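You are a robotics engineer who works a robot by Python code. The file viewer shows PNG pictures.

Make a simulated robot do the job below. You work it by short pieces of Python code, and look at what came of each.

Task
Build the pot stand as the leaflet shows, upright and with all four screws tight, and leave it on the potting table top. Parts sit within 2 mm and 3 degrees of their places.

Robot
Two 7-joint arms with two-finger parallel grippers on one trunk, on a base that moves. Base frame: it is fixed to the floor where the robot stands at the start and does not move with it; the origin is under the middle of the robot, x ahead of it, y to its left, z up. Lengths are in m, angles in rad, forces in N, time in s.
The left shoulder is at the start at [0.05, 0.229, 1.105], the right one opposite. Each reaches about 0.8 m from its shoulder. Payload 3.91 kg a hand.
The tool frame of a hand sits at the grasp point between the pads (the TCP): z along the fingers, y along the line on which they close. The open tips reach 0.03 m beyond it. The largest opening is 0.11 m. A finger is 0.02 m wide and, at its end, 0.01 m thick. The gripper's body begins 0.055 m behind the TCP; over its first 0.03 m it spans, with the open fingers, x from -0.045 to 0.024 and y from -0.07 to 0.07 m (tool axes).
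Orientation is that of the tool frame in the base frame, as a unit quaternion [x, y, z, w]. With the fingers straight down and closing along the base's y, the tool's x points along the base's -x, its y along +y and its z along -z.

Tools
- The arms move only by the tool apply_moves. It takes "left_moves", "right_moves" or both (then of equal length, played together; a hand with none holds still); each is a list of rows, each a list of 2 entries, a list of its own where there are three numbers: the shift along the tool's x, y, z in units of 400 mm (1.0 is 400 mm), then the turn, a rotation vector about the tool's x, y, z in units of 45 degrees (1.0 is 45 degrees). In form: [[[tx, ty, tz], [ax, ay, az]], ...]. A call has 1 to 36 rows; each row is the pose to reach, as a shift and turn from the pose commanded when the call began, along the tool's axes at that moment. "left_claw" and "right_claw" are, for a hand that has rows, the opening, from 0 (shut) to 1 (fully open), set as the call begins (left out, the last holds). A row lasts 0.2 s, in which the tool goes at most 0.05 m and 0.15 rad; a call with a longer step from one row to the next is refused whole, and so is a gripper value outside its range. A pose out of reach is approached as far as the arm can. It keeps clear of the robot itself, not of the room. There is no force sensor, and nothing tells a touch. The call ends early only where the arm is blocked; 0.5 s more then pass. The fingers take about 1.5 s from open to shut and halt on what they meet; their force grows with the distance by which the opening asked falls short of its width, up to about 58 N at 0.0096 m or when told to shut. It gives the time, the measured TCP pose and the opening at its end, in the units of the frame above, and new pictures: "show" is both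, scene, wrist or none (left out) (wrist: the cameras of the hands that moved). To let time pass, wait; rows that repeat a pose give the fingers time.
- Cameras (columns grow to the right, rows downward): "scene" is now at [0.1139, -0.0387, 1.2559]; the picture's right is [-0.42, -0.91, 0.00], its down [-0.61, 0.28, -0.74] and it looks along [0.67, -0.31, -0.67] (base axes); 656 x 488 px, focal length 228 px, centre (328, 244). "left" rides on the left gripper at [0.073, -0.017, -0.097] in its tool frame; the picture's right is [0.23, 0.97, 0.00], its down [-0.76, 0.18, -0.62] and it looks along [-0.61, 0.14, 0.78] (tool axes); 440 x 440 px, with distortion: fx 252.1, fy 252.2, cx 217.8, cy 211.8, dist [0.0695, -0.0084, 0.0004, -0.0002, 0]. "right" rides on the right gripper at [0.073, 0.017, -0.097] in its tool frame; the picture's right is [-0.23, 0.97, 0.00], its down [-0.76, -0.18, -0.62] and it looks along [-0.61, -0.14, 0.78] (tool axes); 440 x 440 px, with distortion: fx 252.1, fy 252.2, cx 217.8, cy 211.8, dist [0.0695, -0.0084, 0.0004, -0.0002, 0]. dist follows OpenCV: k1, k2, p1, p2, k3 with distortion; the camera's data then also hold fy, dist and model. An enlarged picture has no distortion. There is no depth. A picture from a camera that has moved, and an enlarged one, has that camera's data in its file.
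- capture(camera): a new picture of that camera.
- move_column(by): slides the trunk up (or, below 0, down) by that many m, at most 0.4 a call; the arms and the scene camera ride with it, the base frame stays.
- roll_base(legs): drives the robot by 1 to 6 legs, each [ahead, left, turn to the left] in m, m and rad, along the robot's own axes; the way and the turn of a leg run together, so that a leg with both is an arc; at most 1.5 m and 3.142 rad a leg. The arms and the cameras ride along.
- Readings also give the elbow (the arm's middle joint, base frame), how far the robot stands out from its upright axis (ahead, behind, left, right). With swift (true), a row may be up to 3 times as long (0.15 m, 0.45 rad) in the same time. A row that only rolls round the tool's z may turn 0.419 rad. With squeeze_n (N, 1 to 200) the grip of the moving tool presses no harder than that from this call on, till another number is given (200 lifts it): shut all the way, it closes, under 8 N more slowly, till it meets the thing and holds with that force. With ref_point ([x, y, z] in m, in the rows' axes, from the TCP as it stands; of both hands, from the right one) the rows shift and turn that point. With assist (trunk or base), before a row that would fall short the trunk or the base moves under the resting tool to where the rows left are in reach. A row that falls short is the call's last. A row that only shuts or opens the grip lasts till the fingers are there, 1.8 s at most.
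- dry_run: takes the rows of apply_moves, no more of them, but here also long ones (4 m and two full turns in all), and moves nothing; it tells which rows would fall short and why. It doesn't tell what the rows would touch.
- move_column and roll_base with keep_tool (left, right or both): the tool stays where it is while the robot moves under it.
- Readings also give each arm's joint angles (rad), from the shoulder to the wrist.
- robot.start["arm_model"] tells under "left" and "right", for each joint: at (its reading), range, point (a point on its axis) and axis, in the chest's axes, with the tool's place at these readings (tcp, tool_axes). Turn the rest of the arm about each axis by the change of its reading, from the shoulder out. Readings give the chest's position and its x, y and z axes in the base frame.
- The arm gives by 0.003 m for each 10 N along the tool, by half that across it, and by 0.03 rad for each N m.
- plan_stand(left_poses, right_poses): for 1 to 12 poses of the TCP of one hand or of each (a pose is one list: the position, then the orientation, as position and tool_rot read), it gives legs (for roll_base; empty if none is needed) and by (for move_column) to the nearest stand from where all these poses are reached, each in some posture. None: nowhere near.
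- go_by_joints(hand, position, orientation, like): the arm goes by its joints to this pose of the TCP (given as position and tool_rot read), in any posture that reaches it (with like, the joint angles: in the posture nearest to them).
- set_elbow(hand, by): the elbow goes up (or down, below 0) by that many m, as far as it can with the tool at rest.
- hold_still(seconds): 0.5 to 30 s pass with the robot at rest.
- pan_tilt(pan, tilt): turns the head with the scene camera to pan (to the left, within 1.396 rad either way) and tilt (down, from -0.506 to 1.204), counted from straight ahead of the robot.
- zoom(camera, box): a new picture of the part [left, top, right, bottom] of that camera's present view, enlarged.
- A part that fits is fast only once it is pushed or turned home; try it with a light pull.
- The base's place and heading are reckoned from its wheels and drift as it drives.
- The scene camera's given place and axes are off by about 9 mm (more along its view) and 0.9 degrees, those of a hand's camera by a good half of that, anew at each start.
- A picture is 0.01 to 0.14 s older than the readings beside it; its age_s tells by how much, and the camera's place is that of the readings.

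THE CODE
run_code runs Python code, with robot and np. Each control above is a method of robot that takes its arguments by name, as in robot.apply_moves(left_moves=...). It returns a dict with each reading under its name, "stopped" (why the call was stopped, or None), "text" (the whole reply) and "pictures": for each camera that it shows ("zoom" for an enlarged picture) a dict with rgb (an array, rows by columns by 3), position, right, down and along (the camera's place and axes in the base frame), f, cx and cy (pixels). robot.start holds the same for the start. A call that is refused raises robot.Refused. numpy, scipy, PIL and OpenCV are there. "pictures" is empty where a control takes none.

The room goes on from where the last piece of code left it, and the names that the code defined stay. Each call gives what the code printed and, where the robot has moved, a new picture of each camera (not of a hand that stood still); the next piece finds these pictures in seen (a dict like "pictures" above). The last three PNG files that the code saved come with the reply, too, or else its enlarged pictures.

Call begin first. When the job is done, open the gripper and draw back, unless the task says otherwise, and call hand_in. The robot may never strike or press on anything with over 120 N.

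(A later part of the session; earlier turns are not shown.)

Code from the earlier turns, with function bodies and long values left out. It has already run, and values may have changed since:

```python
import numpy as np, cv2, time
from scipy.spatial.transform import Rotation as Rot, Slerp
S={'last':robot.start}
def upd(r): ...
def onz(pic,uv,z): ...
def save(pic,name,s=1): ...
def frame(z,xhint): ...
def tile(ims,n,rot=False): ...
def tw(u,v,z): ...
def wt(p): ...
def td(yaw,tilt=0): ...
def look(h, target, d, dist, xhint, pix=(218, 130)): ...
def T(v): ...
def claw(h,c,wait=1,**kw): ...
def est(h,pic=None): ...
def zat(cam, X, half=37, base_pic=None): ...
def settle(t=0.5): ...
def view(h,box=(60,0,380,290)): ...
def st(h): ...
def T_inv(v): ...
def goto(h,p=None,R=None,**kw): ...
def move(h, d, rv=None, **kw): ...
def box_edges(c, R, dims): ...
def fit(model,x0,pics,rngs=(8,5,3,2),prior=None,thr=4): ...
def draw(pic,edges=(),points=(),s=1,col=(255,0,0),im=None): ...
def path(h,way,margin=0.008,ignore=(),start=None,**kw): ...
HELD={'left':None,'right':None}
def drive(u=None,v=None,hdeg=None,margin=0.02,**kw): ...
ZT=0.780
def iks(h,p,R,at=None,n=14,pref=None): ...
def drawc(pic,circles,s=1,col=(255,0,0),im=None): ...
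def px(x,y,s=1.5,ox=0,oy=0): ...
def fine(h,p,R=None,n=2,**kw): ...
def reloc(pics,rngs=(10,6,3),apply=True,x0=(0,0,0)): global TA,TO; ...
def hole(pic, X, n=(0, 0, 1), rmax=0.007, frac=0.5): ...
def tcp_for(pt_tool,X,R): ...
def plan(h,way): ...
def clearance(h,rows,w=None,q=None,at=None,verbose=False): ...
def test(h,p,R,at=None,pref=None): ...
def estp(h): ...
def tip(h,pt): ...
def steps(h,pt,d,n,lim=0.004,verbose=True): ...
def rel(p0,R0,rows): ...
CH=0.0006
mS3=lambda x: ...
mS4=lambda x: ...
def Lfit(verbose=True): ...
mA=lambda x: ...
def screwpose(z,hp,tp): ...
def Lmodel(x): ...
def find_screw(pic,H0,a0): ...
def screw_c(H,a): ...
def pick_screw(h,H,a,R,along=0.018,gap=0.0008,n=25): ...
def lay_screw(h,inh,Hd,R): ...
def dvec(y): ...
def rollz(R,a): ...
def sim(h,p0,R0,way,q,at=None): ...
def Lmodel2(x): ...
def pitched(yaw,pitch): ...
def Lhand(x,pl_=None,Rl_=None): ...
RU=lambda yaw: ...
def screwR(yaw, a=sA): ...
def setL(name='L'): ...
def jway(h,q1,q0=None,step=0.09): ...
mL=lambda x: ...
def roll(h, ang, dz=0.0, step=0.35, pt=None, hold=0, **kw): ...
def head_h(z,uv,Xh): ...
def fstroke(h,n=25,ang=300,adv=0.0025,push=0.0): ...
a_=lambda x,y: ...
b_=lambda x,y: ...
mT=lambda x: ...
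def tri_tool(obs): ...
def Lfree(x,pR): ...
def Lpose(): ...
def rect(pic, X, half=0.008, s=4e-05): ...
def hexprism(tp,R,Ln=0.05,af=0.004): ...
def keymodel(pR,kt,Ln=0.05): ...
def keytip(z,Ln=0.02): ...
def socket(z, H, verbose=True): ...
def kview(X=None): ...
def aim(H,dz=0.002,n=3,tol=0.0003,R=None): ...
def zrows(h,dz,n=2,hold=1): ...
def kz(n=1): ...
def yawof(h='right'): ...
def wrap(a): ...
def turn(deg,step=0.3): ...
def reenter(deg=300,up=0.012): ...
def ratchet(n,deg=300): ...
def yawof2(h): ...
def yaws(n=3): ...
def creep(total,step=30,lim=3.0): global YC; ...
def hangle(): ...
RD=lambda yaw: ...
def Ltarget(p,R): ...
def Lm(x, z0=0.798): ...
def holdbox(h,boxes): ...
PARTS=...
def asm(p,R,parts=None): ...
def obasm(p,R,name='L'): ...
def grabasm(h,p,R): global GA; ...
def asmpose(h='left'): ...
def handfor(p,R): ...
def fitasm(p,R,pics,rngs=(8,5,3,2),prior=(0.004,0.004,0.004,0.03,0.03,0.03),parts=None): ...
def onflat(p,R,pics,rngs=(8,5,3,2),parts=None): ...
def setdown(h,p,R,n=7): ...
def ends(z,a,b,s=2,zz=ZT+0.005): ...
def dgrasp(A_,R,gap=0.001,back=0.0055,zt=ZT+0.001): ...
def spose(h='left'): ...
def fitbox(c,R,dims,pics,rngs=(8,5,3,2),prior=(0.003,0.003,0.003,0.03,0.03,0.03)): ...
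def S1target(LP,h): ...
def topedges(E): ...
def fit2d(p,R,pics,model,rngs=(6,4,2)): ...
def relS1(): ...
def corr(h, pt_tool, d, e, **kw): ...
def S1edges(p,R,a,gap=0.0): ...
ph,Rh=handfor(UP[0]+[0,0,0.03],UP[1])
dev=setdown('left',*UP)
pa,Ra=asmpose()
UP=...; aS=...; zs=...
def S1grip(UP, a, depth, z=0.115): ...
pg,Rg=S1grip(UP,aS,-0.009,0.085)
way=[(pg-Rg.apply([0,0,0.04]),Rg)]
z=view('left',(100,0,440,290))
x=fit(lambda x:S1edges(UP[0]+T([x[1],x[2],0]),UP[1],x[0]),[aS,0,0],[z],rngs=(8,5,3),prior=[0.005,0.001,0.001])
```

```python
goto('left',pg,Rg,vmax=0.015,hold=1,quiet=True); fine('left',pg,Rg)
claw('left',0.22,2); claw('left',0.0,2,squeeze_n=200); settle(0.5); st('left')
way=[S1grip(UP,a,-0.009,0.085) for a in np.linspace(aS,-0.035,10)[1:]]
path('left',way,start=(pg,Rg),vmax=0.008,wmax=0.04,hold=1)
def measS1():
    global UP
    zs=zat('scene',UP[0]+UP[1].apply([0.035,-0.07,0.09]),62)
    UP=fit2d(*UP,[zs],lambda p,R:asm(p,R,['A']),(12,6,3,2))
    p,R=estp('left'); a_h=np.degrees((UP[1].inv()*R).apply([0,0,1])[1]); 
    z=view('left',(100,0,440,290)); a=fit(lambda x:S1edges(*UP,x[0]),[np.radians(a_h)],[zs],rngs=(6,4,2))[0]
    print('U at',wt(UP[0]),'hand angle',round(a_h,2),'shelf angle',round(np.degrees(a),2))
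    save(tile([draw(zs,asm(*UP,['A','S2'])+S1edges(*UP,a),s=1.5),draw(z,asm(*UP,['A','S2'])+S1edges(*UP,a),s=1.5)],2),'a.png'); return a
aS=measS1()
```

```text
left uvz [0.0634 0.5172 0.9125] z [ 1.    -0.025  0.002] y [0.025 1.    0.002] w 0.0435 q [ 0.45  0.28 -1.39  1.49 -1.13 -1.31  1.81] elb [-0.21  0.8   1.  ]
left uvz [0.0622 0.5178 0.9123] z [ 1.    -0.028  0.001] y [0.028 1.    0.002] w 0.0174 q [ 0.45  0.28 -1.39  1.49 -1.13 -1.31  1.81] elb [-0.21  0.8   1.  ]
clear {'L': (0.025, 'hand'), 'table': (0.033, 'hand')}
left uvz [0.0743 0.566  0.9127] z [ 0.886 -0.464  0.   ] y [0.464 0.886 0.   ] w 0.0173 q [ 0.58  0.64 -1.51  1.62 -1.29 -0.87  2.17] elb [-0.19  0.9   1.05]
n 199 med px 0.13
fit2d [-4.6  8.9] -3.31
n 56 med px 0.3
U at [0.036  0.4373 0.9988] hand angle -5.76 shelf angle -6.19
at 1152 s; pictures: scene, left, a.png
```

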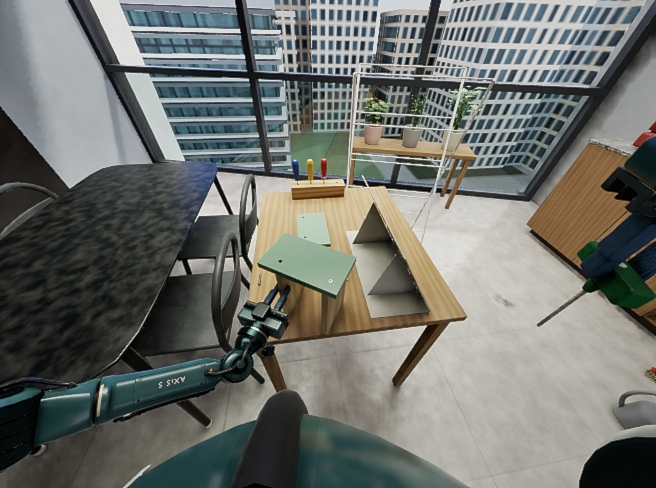

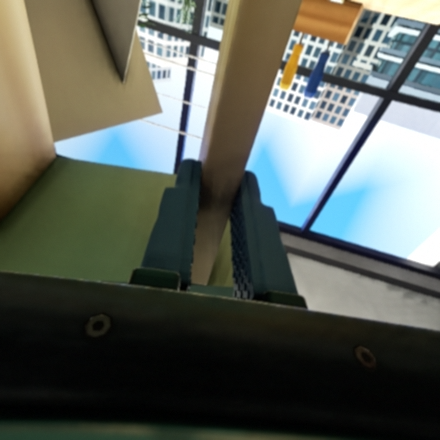

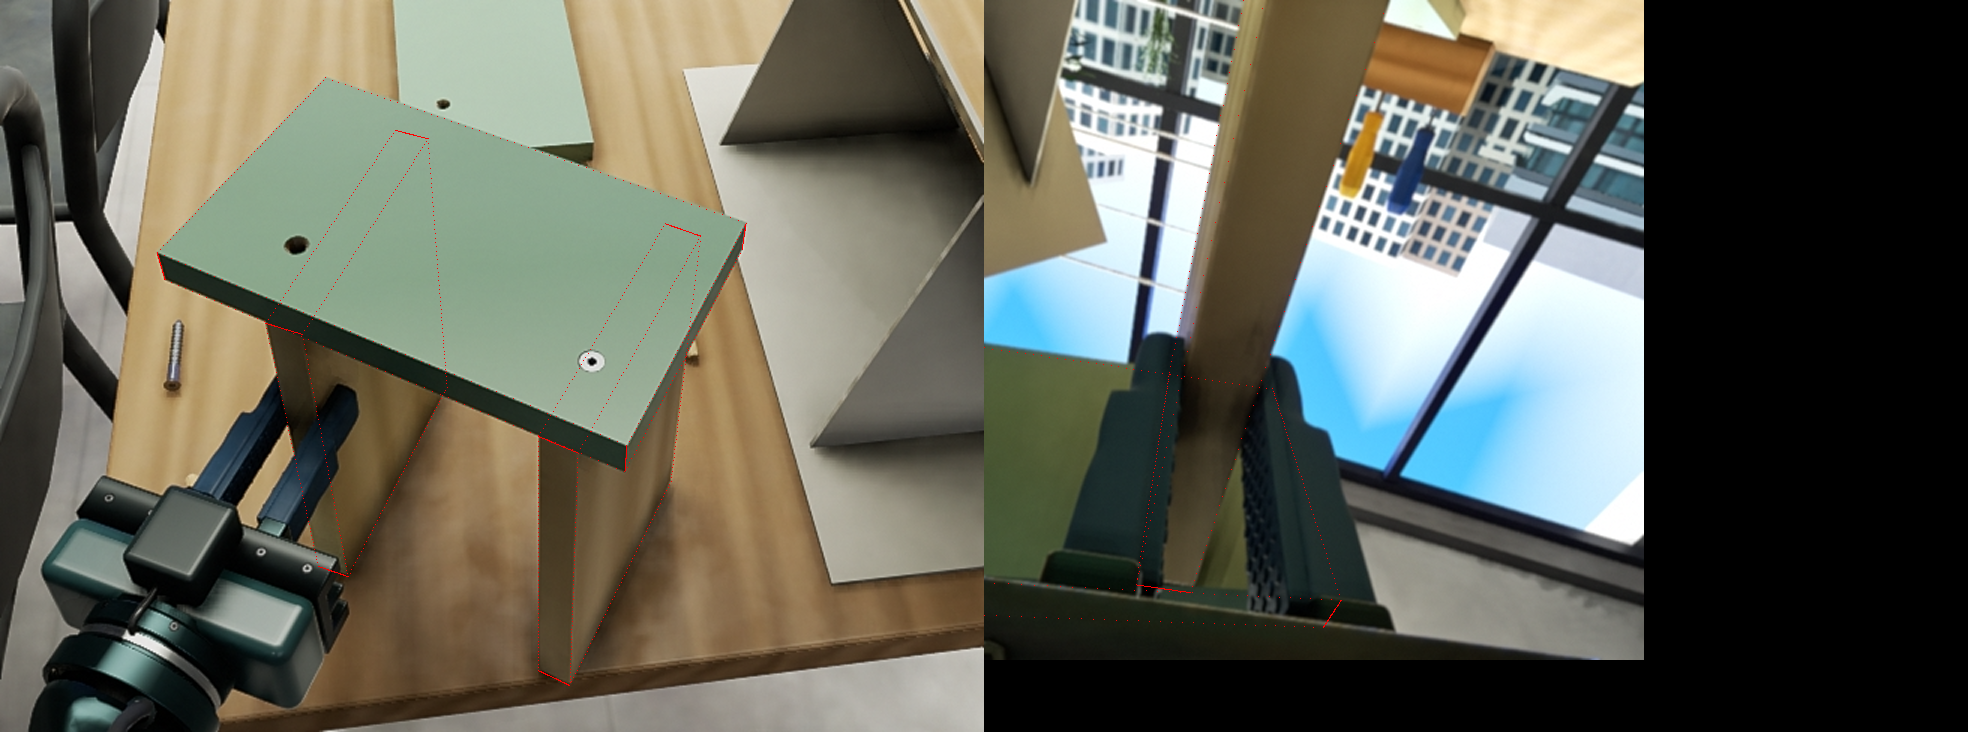

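```python
def swing(da):
    # turn the hand about the dowel axis by da (rad, in the frame's z sense)
    p,R=est('left'); D=UP[0]+UP[1].apply([0.07,-0.14,0]); ax=UP[1].apply([0,0,1]); n=max(1,int(abs(da)/0.02))
    way=[(D+Rot.from_rotvec(ax*da*i/n).apply(p-D),Rot.from_rotvec(ax*da*i/n)*R) for i in range(1,n+1)]
    path('left',way,vmax=0.004,wmax=0.02,hold=1,quiet=True)
for i in range(4):
    swing(-aS*(0.9 if i==0 else 1.0)); aS=measS1()
    if abs(aS)<0.003: break
st('left')
```

```text
n 200 med px 0.14
fit2d [-0.5  2.4] -0.9
n 60 med px 0.46
U at [0.0356 0.4397 0.9988] hand angle -1.24 shelf angle -1.73
n 200 med px 0.13
fit2d [-0.1  0.5] -0.17
n 62 med px 0.45
U at [0.0355 0.4402 0.9988] hand angle -0.02 shelf angle -0.47
n 200 med px 0.13
fit2d [0.  0.5] -0.2
n 56 med px 0.49
U at [0.0355 0.4407 0.9988] hand angle 0.31 shelf angle -0.06
left uvz [0.0829 0.5779 0.9135] z [ 0.819 -0.574  0.002] y [ 0.574  0.819 -0.001] w 0.0173 q [ 0.64  0.7  -1.55  1.59 -1.45 -0.75  2.38] elb [-0.18  0.92  1.07]
at 1155 s; pictures: scene, left, a.png
```

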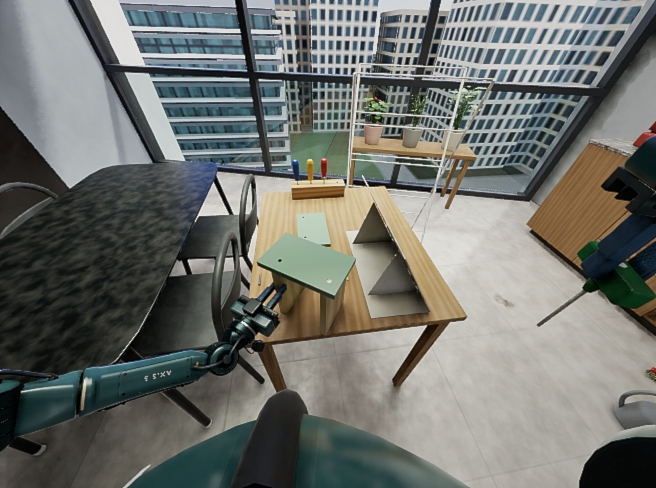

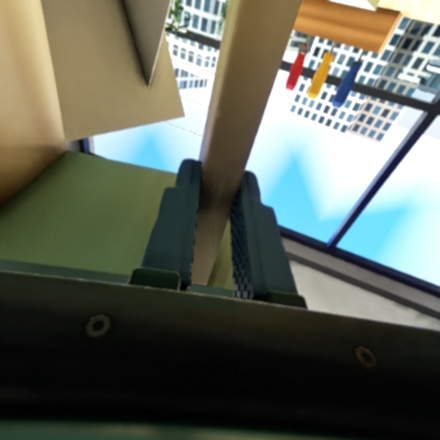

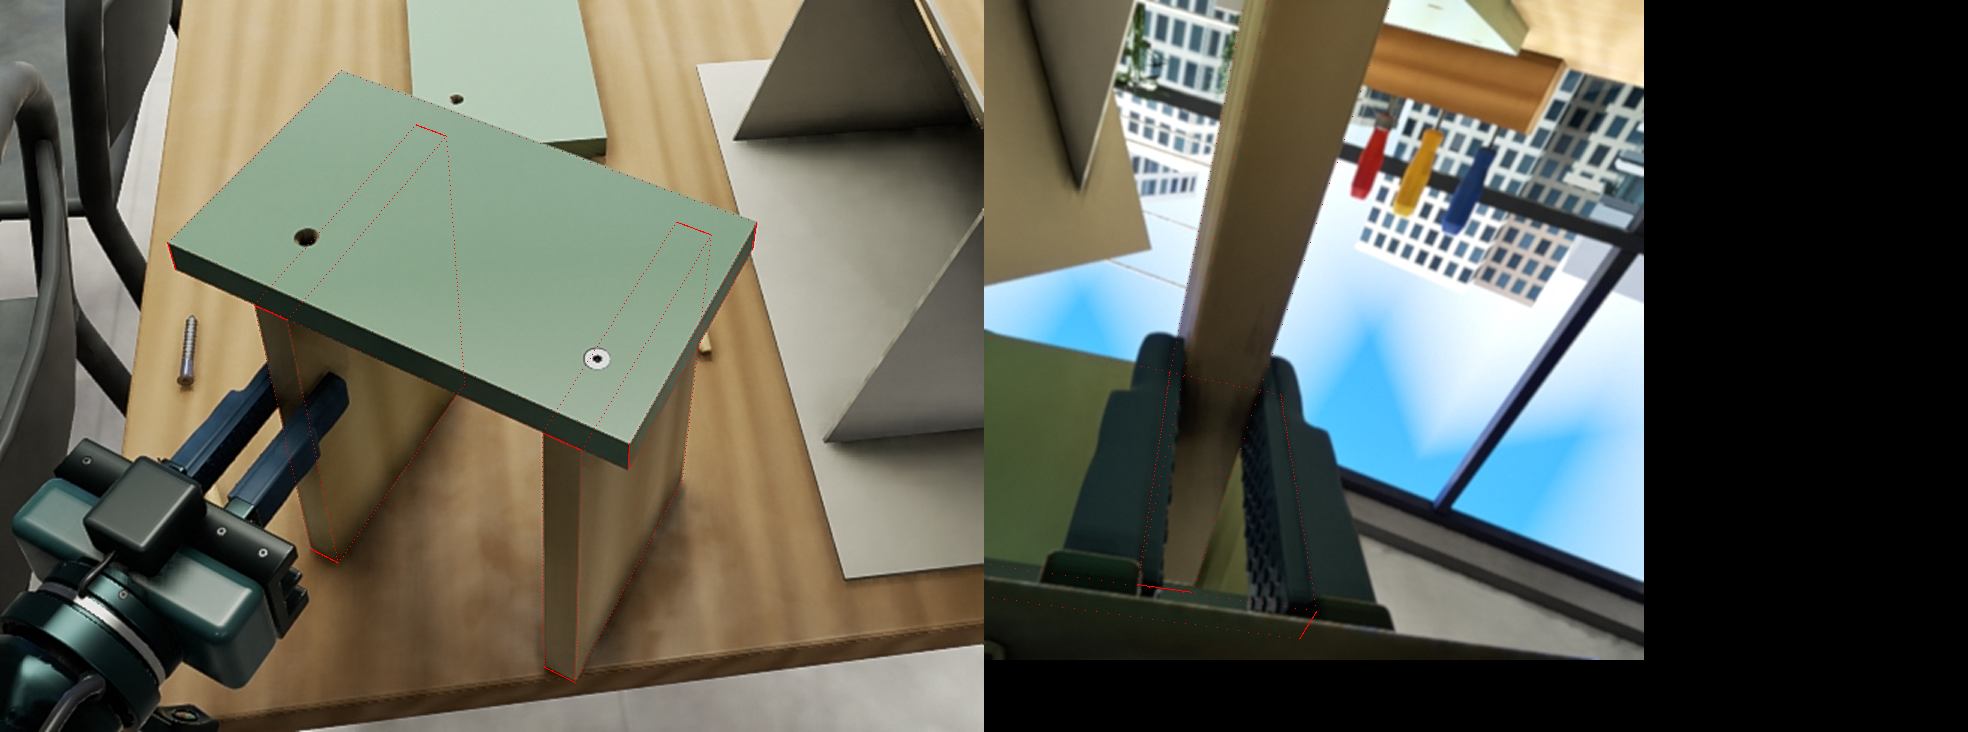

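```python
claw('left',0.2,2); claw('left',0.35,2); obasm(*UP)
p,R=est('left'); goto('left',p-R.apply([0,0,0.05]),ignore=('L',),vmax=0.025,quiet=True)
Xh=UP[0]+UP[1].apply([0,-0.14,0]); print(wt(Xh))
pv,Rv=look('left',Xh,[0,0,-1],0.19,T([-1,0.3,0]),pix=(218,100)); print(wt(pv),T_inv(Rv.apply([0,0,1])))
p0,R0=est('left')
way=[(tw(0.0,0.66,1.06),RU(-30)),(tw(0.06,0.62,1.13),td(-20,30)),(pv,Rv)]
qs=sim('left',p0,R0,way,np.array(S['last']['left_joint angles']))
```

```text
[0.1152 0.5558 0.9988]
[0.1628 0.5531 1.0759] [-0.2552  0.0135 -0.9668]
  start [ 0.58  0.82 -1.57  1.72 -1.51 -0.8   2.39] end [ 1.51  0.07 -1.44  0.66  1.58 -1.81  0.4 ] margin 0.05 min|q6| 0.80 maxstep 0.27 err 0.000 {'L': (0.037, 'finger')}
at 1157 s; pictures: scene, left
```

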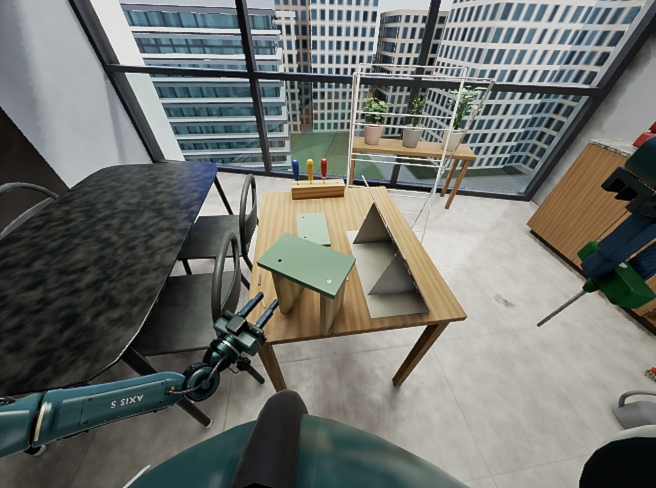

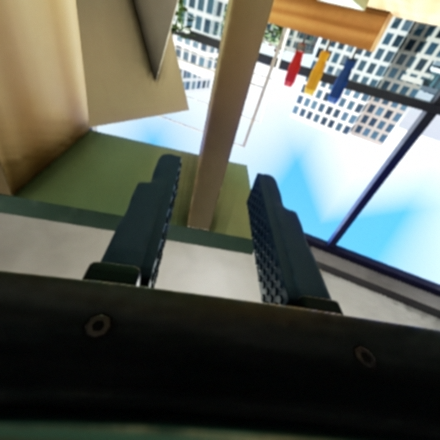

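```python
pv,Rv=look('left',Xh,[0,0,-1],0.185,T([-1,0.4,0]),pix=(218,40)); print(wt(pv),T_inv(Rv.apply([0,0,1])))
way=[(tw(0.05,0.68,1.07),td(-30,70)),(tw(0.10,0.62,1.12),td(-25,30)),(pv,Rv)]
qs=sim('left',p0,R0,way,np.array(S['last']['left_joint angles']))
path('left',way,vmax=0.04,hold=1); st('left')
for i in range(2):
    z=zat('left',Xh,16); Xm,dia,e=hole(z,Xh,rmax=0.008); d=T_inv(Xm-z['position']); print(wt(Xm),dia,d)
    if np.abs(d[:2]).max()<0.0012: break
    move('left',[d[0],d[1],0],quiet=True,hold=1)
z=zat('left',Xh,14); a=np.clip((z['rgb']/255.)**0.45*300,0,255).astype(np.uint8)
save(tile([a,drawc({**z,'rgb':a},[(Xm,[0,0,1],0.00575),(Xm-[0,0,0.018],[0,0,1],0.00375),(Xm-[0,0,0.018],[0,0,1],0.0025)])],2),'a.png',2)
```

```text
[0.1816 0.5457 1.0813] [-0.0768  0.0114 -0.997 ]
  start [ 0.58  0.82 -1.57  1.72 -1.51 -0.8   2.39] end [ 1.59  0.12 -1.62  0.79  1.66 -1.61  0.38] margin 0.18 min|q6| 0.63 maxstep 0.24 err 0.000 {'L': (0.034, 'finger')}
clear {'L': (0.034, 'finger')}
left uvz [0.1813 0.5448 1.0801] z [-0.081  0.011 -0.997] y [ 0.369  0.929 -0.02 ] w 0.0385 q [ 1.58  0.11 -1.6   0.78  1.64 -1.63  0.38] elb [-0.04  0.73  1.27]
left uvz [0.1813 0.5448 1.0801] z [-0.081  0.011 -0.997] y [ 0.369  0.929 -0.02 ] w 0.0385 q [ 1.58  0.11 -1.6   0.78  1.64 -1.63  0.38] elb [-0.04  0.73  1.27]
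[0.1186 0.5548 0.9988] 0.009196794651815159 [-0.0006 -0.0012 -0.1739]
[0.1177 0.5543 0.9988] 0.008810424672077656 [-0.0008  0.0001 -0.1741]
at 1162 s; pictures: scene, left, a.png
```

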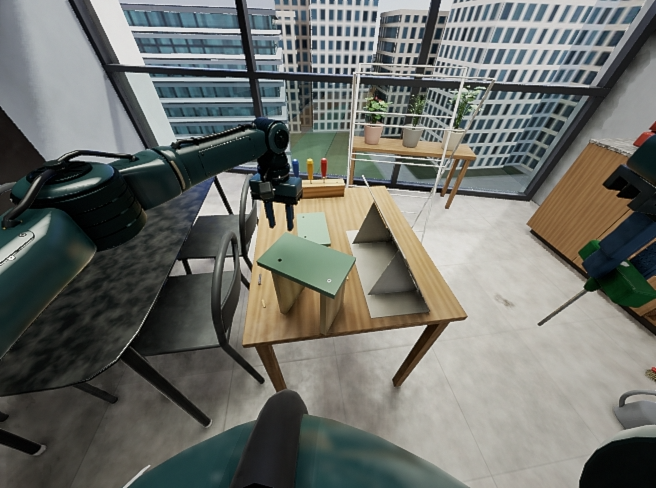

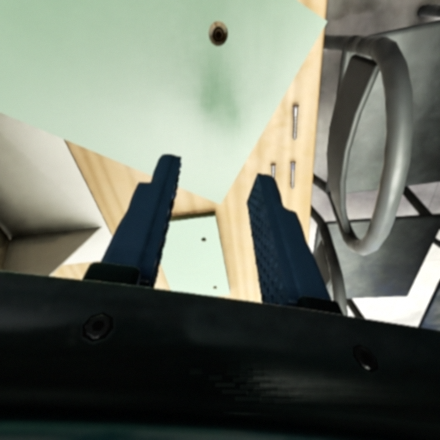

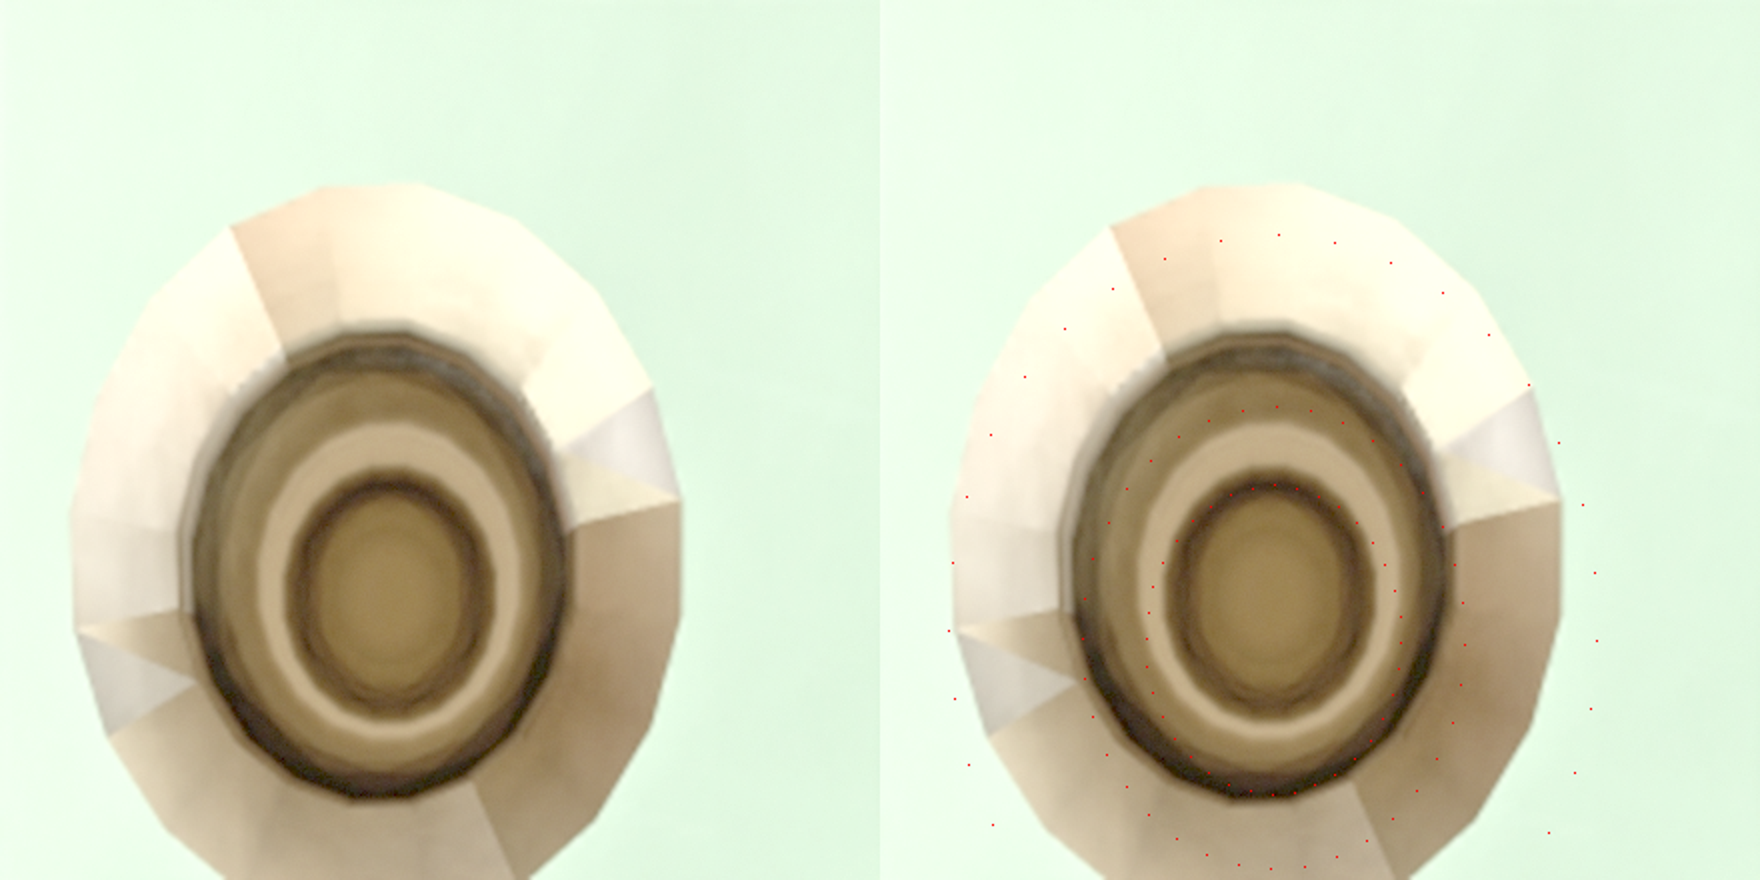

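```python
Xh_l=onz(z,px(376,570,2),0.9988); print(wt(Xh_l))
goto('left',tw(0.14,0.78,1.10),td(15,0),vmax=0.04,quiet=True)
r=drive(-0.36,0.46); r=drive(hdeg=-22)
upd(robot.pan_tilt(pan=0.35,tilt=0.8))
ims=reloc([zat('scene',tw(0.25,0.34,ZT),120)],rngs=(16,10,6,3))
zs=zat('scene',UP[0]+UP[1].apply([0.035,-0.07,0.09]),75); UP=fit2d(*UP,[zs],lambda p,R:asm(p,R,['A']),(14,6,3,2)); obasm(*UP)
Rk=td(0,0); way=[(tw(0.30,0.66,1.08),Rk),(tw(0.33,0.63,0.90),Rk)]; plan('left',way+[(tw(0.312,0.617,0.812),Rk)])
path('left',way,claw=0.45,vmax=0.04,hold=1); z=view('left',(120,0,320,200)); save(z,'a.png',2)
```

```text
[0.1167 0.5541 0.9988]
base [-0.3562  0.4528  0.    ] -4.78 None
base [-0.359   0.4517  0.    ] -21.91 None
n 179 med px 0.36
table shift [0.0036 0.0002 0.0037]
n 178 med px 0.14
fit2d [0.1 1.6] 0.24
  end q [ 1.09  0.49 -1.55  0.42  1.58 -1.1   0.31] min margin 0.38 elb [0.05 0.68 1.14]
every row is in reach {'L': (0.035, 'hand')}
clear {'L': (0.044, 'hand')}
left uvz [0.3295 0.6308 0.9003] z [-0.003 -0.001 -1.   ] y [ 0.001  1.    -0.001] w 0.0494 q [ 1.24  0.68 -1.54  0.72  1.54 -1.26  0.42] elb [0.06 0.73 1.18]
at 1170 s; pictures: scene, right, left, a.png
```

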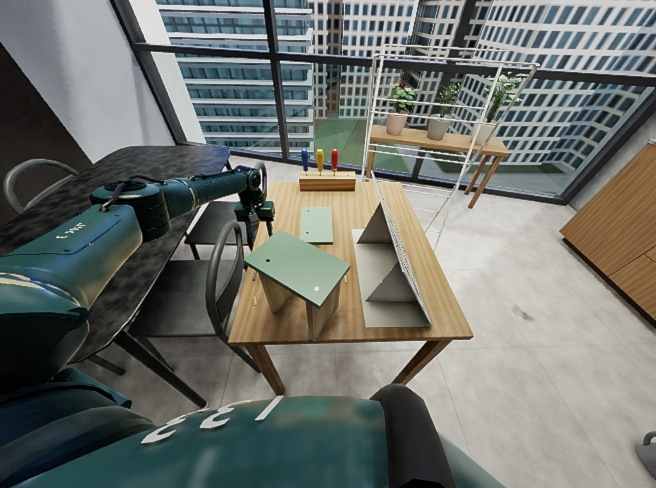

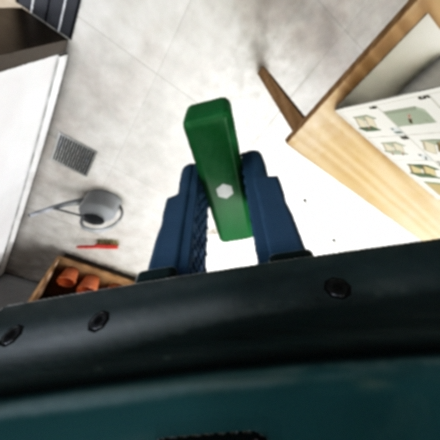

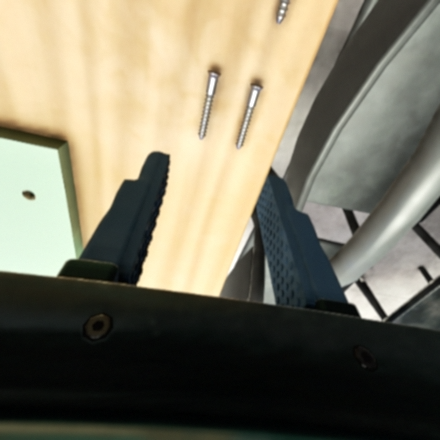

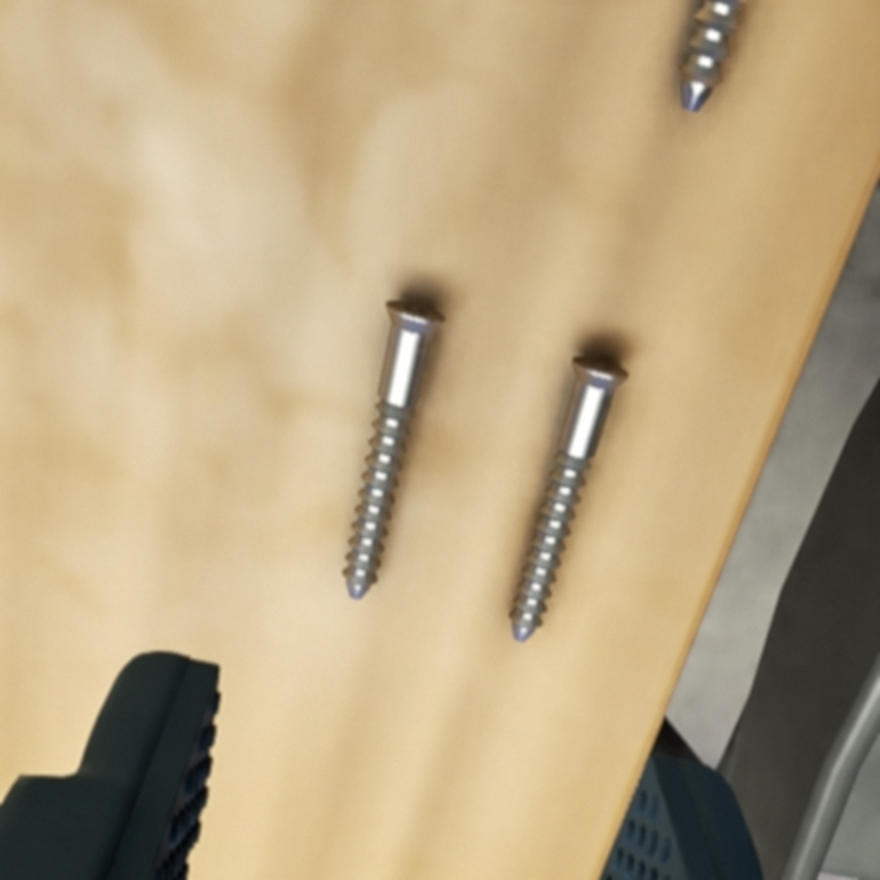

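```python
H,a,Ln=screwpose(z,px(416,310,2),px(357,596,2)); yaw=np.degrees(np.arctan2(*T_inv(a)[1::-1])); print(wt(H),yaw,Ln)
H_o,a_o,_=screwpose(z,px(601,366,2),px(521,639,2)); print(wt(H_o))
Rk=td(yaw,0)
inh=pick_screw('left',H,a,Rk,along=0.0145,gap=0.0008,n=30); print(inh); st('left')
z=view('left',(160,100,280,220)); p,R=z['tcp']
save(drawc(z,screw_c(p+R.apply(inh[0]),R.apply(inh[1])),s=2),'a.png')
```

```text
[0.295  0.6212 0.785 ] -0.4433183763977318 0.04986260406964947
[0.2962 0.6528 0.785 ]
left uvz [0.3096 0.6206 0.821 ] z [ 0.004 -0.    -1.   ] y [ 0.009  1.    -0.   ] w 0.0224 q [ 1.09  0.58 -1.52  0.6   1.52 -1.12  0.39] elb [0.05 0.7  1.14]
w 0.0057
w 0.0059
(array([ 0.0143, -0.0005,  0.0266]), array([-0.9994,  0.0016,  0.0348]))
left uvz [0.3086 0.6199 0.8616] z [ 0.004  0.003 -1.   ] y [0.009 1.    0.003] w 0.0059 q [ 1.18  0.69 -1.57  0.8   1.52 -1.18  0.49] elb [0.05 0.74 1.16]
at 1176 s; pictures: scene, left, a.png
```

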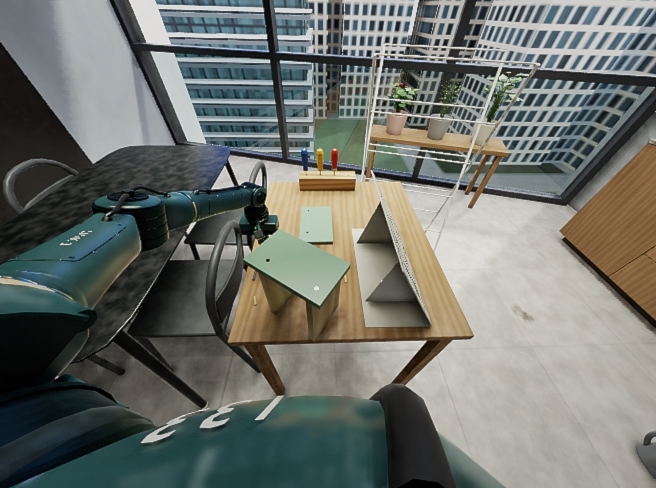

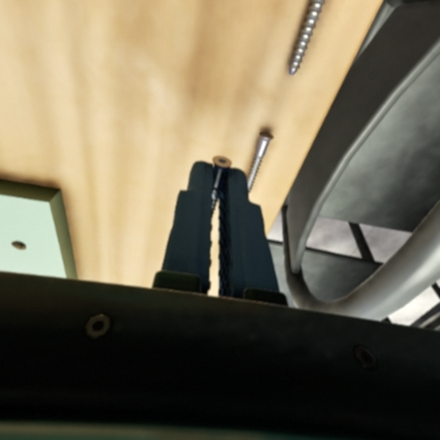

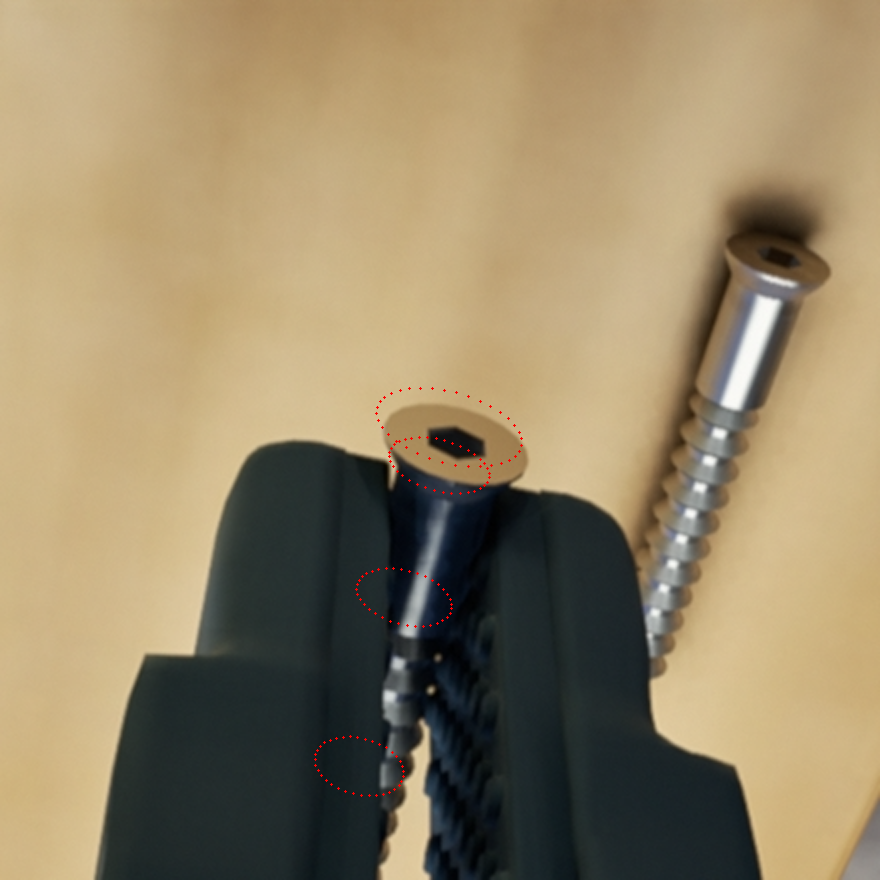

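```python
sH2=np.array([0.0143,0,0.0255]); sA2=np.array([-0.9994,0,0.035]); sT2=sH2+0.05*sA2
HELD['left']=np.array([np.r_[sH2+sA2*t,0.004] for t in np.linspace(0,0.048,6)])
Xh=UP[0]+UP[1].apply([0,-0.14,0]); Ri=screwR(-80,sA2); pi_=tcp_for(sT2,Xh+[0,0,0.02],Ri)
p0,R0=est('left'); q0=np.array(S['last']['left_joint angles'])
for way in ([(tw(0.30,0.66,1.09),Rk),(tw(0.22,0.66,1.12),td(60,0)),(tw(0.16,0.64,1.12),td(100,-30)),(pi_+[0,0,0.03],Ri),(pi_,Ri)],
            [(tw(0.30,0.66,1.09),Rk),(tw(0.22,0.66,1.12),td(-90,0)),(tw(0.18,0.66,1.12),td(-180,-10)),(tw(0.16,0.64,1.12),td(-240,-45)),(pi_+[0,0,0.03],Ri),(pi_,Ri)]):
    qs=sim('left',p0,R0,way,q0)
```

```text
start [ 1.18  0.69 -1.57  0.8   1.52 -1.18  0.49] end [ 1.8   1.53 -2.52  1.76  2.86 -0.95  0.65] margin 0.00 min|q6| 0.64 maxstep 0.31 err 0.110 {'L': (0.018, 'held')}
  start [ 1.18  0.69 -1.57  0.8   1.52 -1.18  0.49] end [ 2.94  2.57 -2.57  2.03  1.79 -1.28 -3.  ] margin 0.00 min|q6| 0.72 maxstep 0.43 err 0.053 {'L': (0.018, 'held')}
at 1176 s; pictures: none, as the robot has not moved
```

```python
for yw in (-40,-60,-80,-110):
    Ri=screwR(yw,sA2); print(yw); iks('left',tcp_for(sT2,Xh+[0,0,0.02],Ri),Ri,n=10,pref=[1.2,1.2,-1.8,2,-0.6,-1.3,-1])
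```

```text
-40
  q [ 1.03  1.55 -1.98  2.35 -1.3  -0.9  -0.8 ] m 0.16 elb [-0.1   0.93  1.24]
  q [-0.66  0.5   0.25  2.35 -1.92  0.21 -0.66] m 0.16 elb [-0.31  0.85  1.04]
  q [ 0.97  1.55 -1.92  2.35  1.84  0.9   2.35] m 0.16 elb [-0.1   0.93  1.24]
  q [-0.42 -0.11  0.51  2.35  1.31 -0.86  2.09] m 0.16 elb [-0.34  0.67  0.98]
  q [ 0.07  1.54 -1.01  2.35 -1.31 -0.88 -0.8 ] m 0.16 elb [-0.1   0.93  1.24]
  q [-0.74  0.81  0.15  2.35 -1.06 -0.14 -1.39] m 0.16 elb [-0.26  0.91  1.1 ]
-60
  q [ 1.01  1.62 -1.84  2.16 -2.   -0.65 -0.07] m 0.35 elb [-0.11  0.94  1.26]
  q [-0.67  0.84  0.3   2.16 -0.68  0.41 -1.65] m 0.35 elb [-0.24  0.91  1.09]
  q [-0.31  0.14  0.58  2.16  1.64 -1.13  2.01] m 0.35 elb [-0.28  0.73  0.97]
  q [-1.    1.35  0.29  2.16 -2.29 -0.47  0.15] m 0.15 elb [-0.15  0.95  1.21]
-80
  q [ 1.2   1.56 -1.91  1.91 -2.68 -0.81  0.62] m 0.18 elb [-0.09  0.93  1.25]
  q [-0.49  1.07  0.16  1.91 -0.42  0.8  -1.79] m 0.6 elb [-0.17  0.92  1.13]
  q [ 1.15  1.56 -1.86  1.91  0.46  0.81 -2.52] m 0.48 elb [-0.09  0.93  1.25]
  q [-0.26  0.52  0.43  1.91  2.03 -1.21  1.85] m 0.6 elb [-0.21  0.82  1.  ]
  q [-0.97  2.22 -0.23  1.91 -1.95 -1.3   0.11] m 0.18 elb [0.02 0.82 1.35]
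-110
  q [ 1.73  1.19 -2.5   1.49 -2.83 -1.37  0.79] m 0.03 elb [-0.    0.87  1.27]
  q [ 1.    1.3  -1.53  1.49 -0.03  1.33 -2.09] m 0.67 elb [-0.04  0.89  1.21]
  q [ 0.3   1.16 -0.57  1.49  2.77 -1.39  1.32] m 0.09 elb [-0.07  0.89  1.14]
at 1176 s; pictures: none, as the robot has not moved
```

```python
path('left',[(tw(0.30,0.66,1.09),Rk),(tw(0.24,0.66,1.12),td(-30,10))],vmax=0.04,quiet=True)
r=drive(-0.40,0.50); r=drive(hdeg=0); r=drive(-0.41,0.56)
upd(robot.pan_tilt(pan=-0.05,tilt=0.75))
ims=reloc([zat('scene',tw(0.25,0.34,ZT),110)],rngs=(16,10,6,3))
zs=zat('scene',UP[0]+UP[1].apply([0.035,-0.07,0.09]),75); UP=fit2d(*UP,[zs],lambda p,R:asm(p,R,['A']),(14,6,3,2)); obasm(*UP)
Xh=UP[0]+UP[1].apply([0,-0.14,0]); Ri=screwR(-50,sA2); pi_=tcp_for(sT2,Xh+[0,0,0.02],Ri); st('left')
p0,R0=est('left'); q0=np.array(S['last']['left_joint angles'])
way=[(tw(0.06,0.80,1.12),rollz(td(-20,20),60)),(tw(0.08,0.72,1.12),rollz(td(-35,45),120)),(tw(0.09,0.62,1.11),rollz(td(-50,75),180)),(pi_,Ri)]
qs=sim('left',p0,R0,way,q0); plan('left',way); save(draw(zs,asm(*UP),s=1.5),'a.png')
```

```text
base [-0.4009  0.5074  0.    ] -21.83 None
base [-0.394  0.504  0.   ] -0.58 None
base [-0.4176  0.5641  0.    ] -0.4 None
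n 178 med px 0.39
table shift [-0.0027  0.0002 -0.0016]
n 162 med px 0.16
fit2d [-0.3 -0.1] -0.08
left uvz [0.0699 0.9705 1.1202] z [ 0.171 -0.025 -0.985] y [0.15  0.989 0.   ] w 0.0059 q [ 1.5   1.25 -1.37  1.66  1.52 -1.54  0.26] elb [-0.24  1.08  1.27]
  start [ 1.5   1.25 -1.37  1.66  1.52 -1.54  0.26] end [ 0.64  0.66 -1.09  1.84 -0.34 -0.13 -1.94] margin 0.34 min|q6| 0.13 maxstep 0.13 err 0.000 {'L': (0.018, 'held')}
  end q [ 0.64  0.66 -1.09  1.84 -0.34 -0.13 -1.94] min margin 0.35 elb [-0.2   0.97  1.07]
every row is in reach {'L': (0.018, 'held')}
at 1184 s; pictures: scene, right, left, a.png
```

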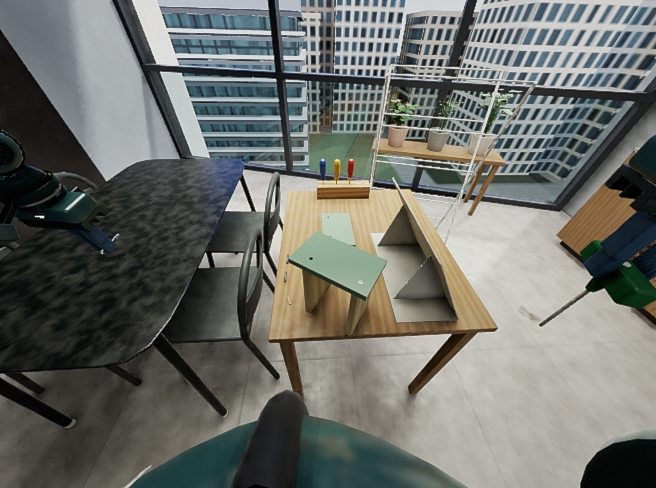

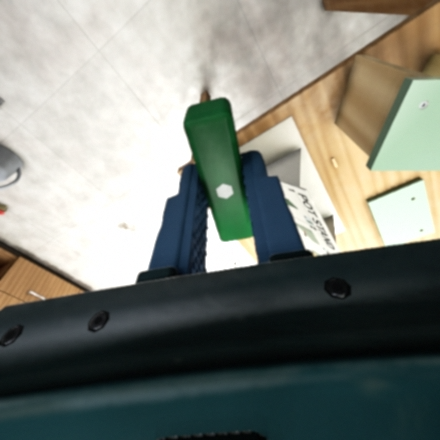

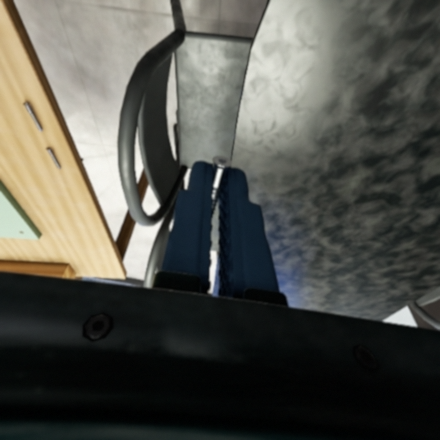

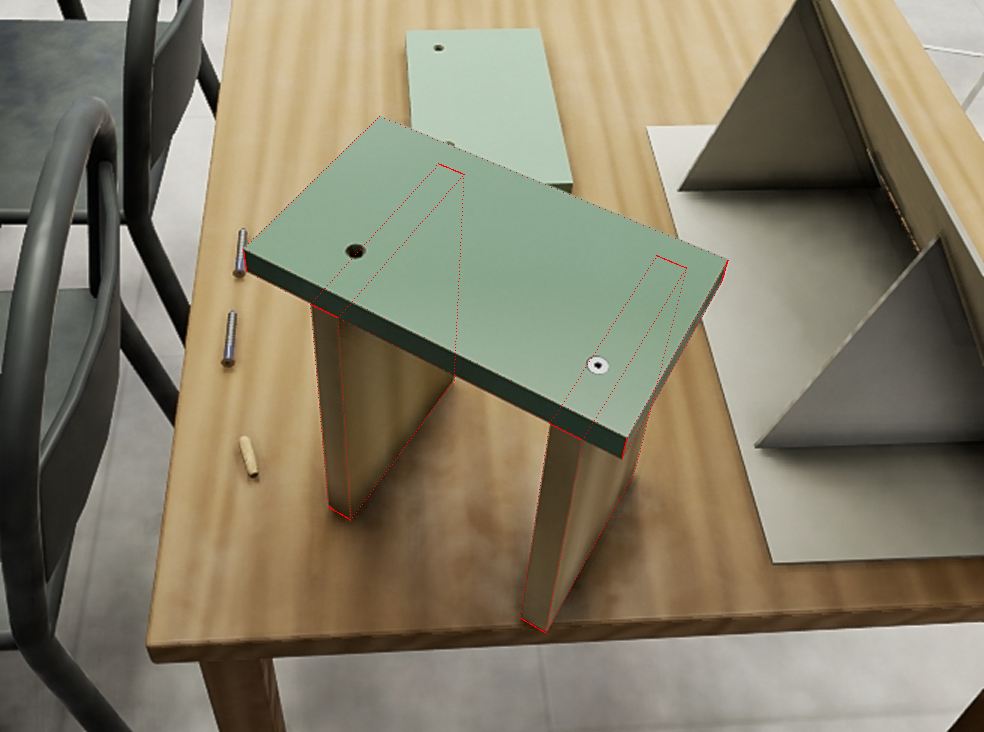

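```python
Ri=screwR(-38,sA2); pi_=tcp_for(sT2,Xh+[0,0,0.02],Ri)
way=[(tw(0.06,0.80,1.12),rollz(td(-20,20),60)),(tw(0.08,0.72,1.12),rollz(td(-30,45),120)),(tw(0.09,0.62,1.11),rollz(td(-38,75),180)),(pi_,Ri)]
path('left',way,vmax=0.03,hold=1); fine('left',pi_,Ri)
def sview():
    z=zat('left',Xh+[0,0,0.02],40); zs=zat('scene',Xh+[0,0,0.025],22); zr=zat('right',Xh+[0,0,0.02],20); p,R=z['tcp']
    cs=screw_c(p+R.apply(sH2),R.apply(sA2))+[(Xh,[0,0,1],0.00575)]
    save(tile([drawc(z,cs,s=2),drawc(zs,cs,s=1.5)],2),'a.png'); save(drawc(zr,cs,s=2),'b.png'); return z,zs,zr
z,zs,zr=sview()
```

```text
clear {'L': (0.018, 'held')}
left uvz [0.095  0.5717 1.0551] z [ 0.786 -0.617 -0.036] y [-0.618 -0.787  0.002] w 0.0059 q [ 0.83  0.66 -1.4   1.91 -0.72 -0.56 -1.45] elb [-0.17  0.96  1.1 ]
left uvz [0.0941 0.5721 1.0564] z [ 0.791 -0.61  -0.038] y [-0.611 -0.792  0.003] w 0.0059 q [ 0.83  0.66 -1.4   1.92 -0.71 -0.58 -1.46] elb [-0.17  0.96  1.1 ]
at 1193 s; pictures: scene, left, a.png, b.png
```

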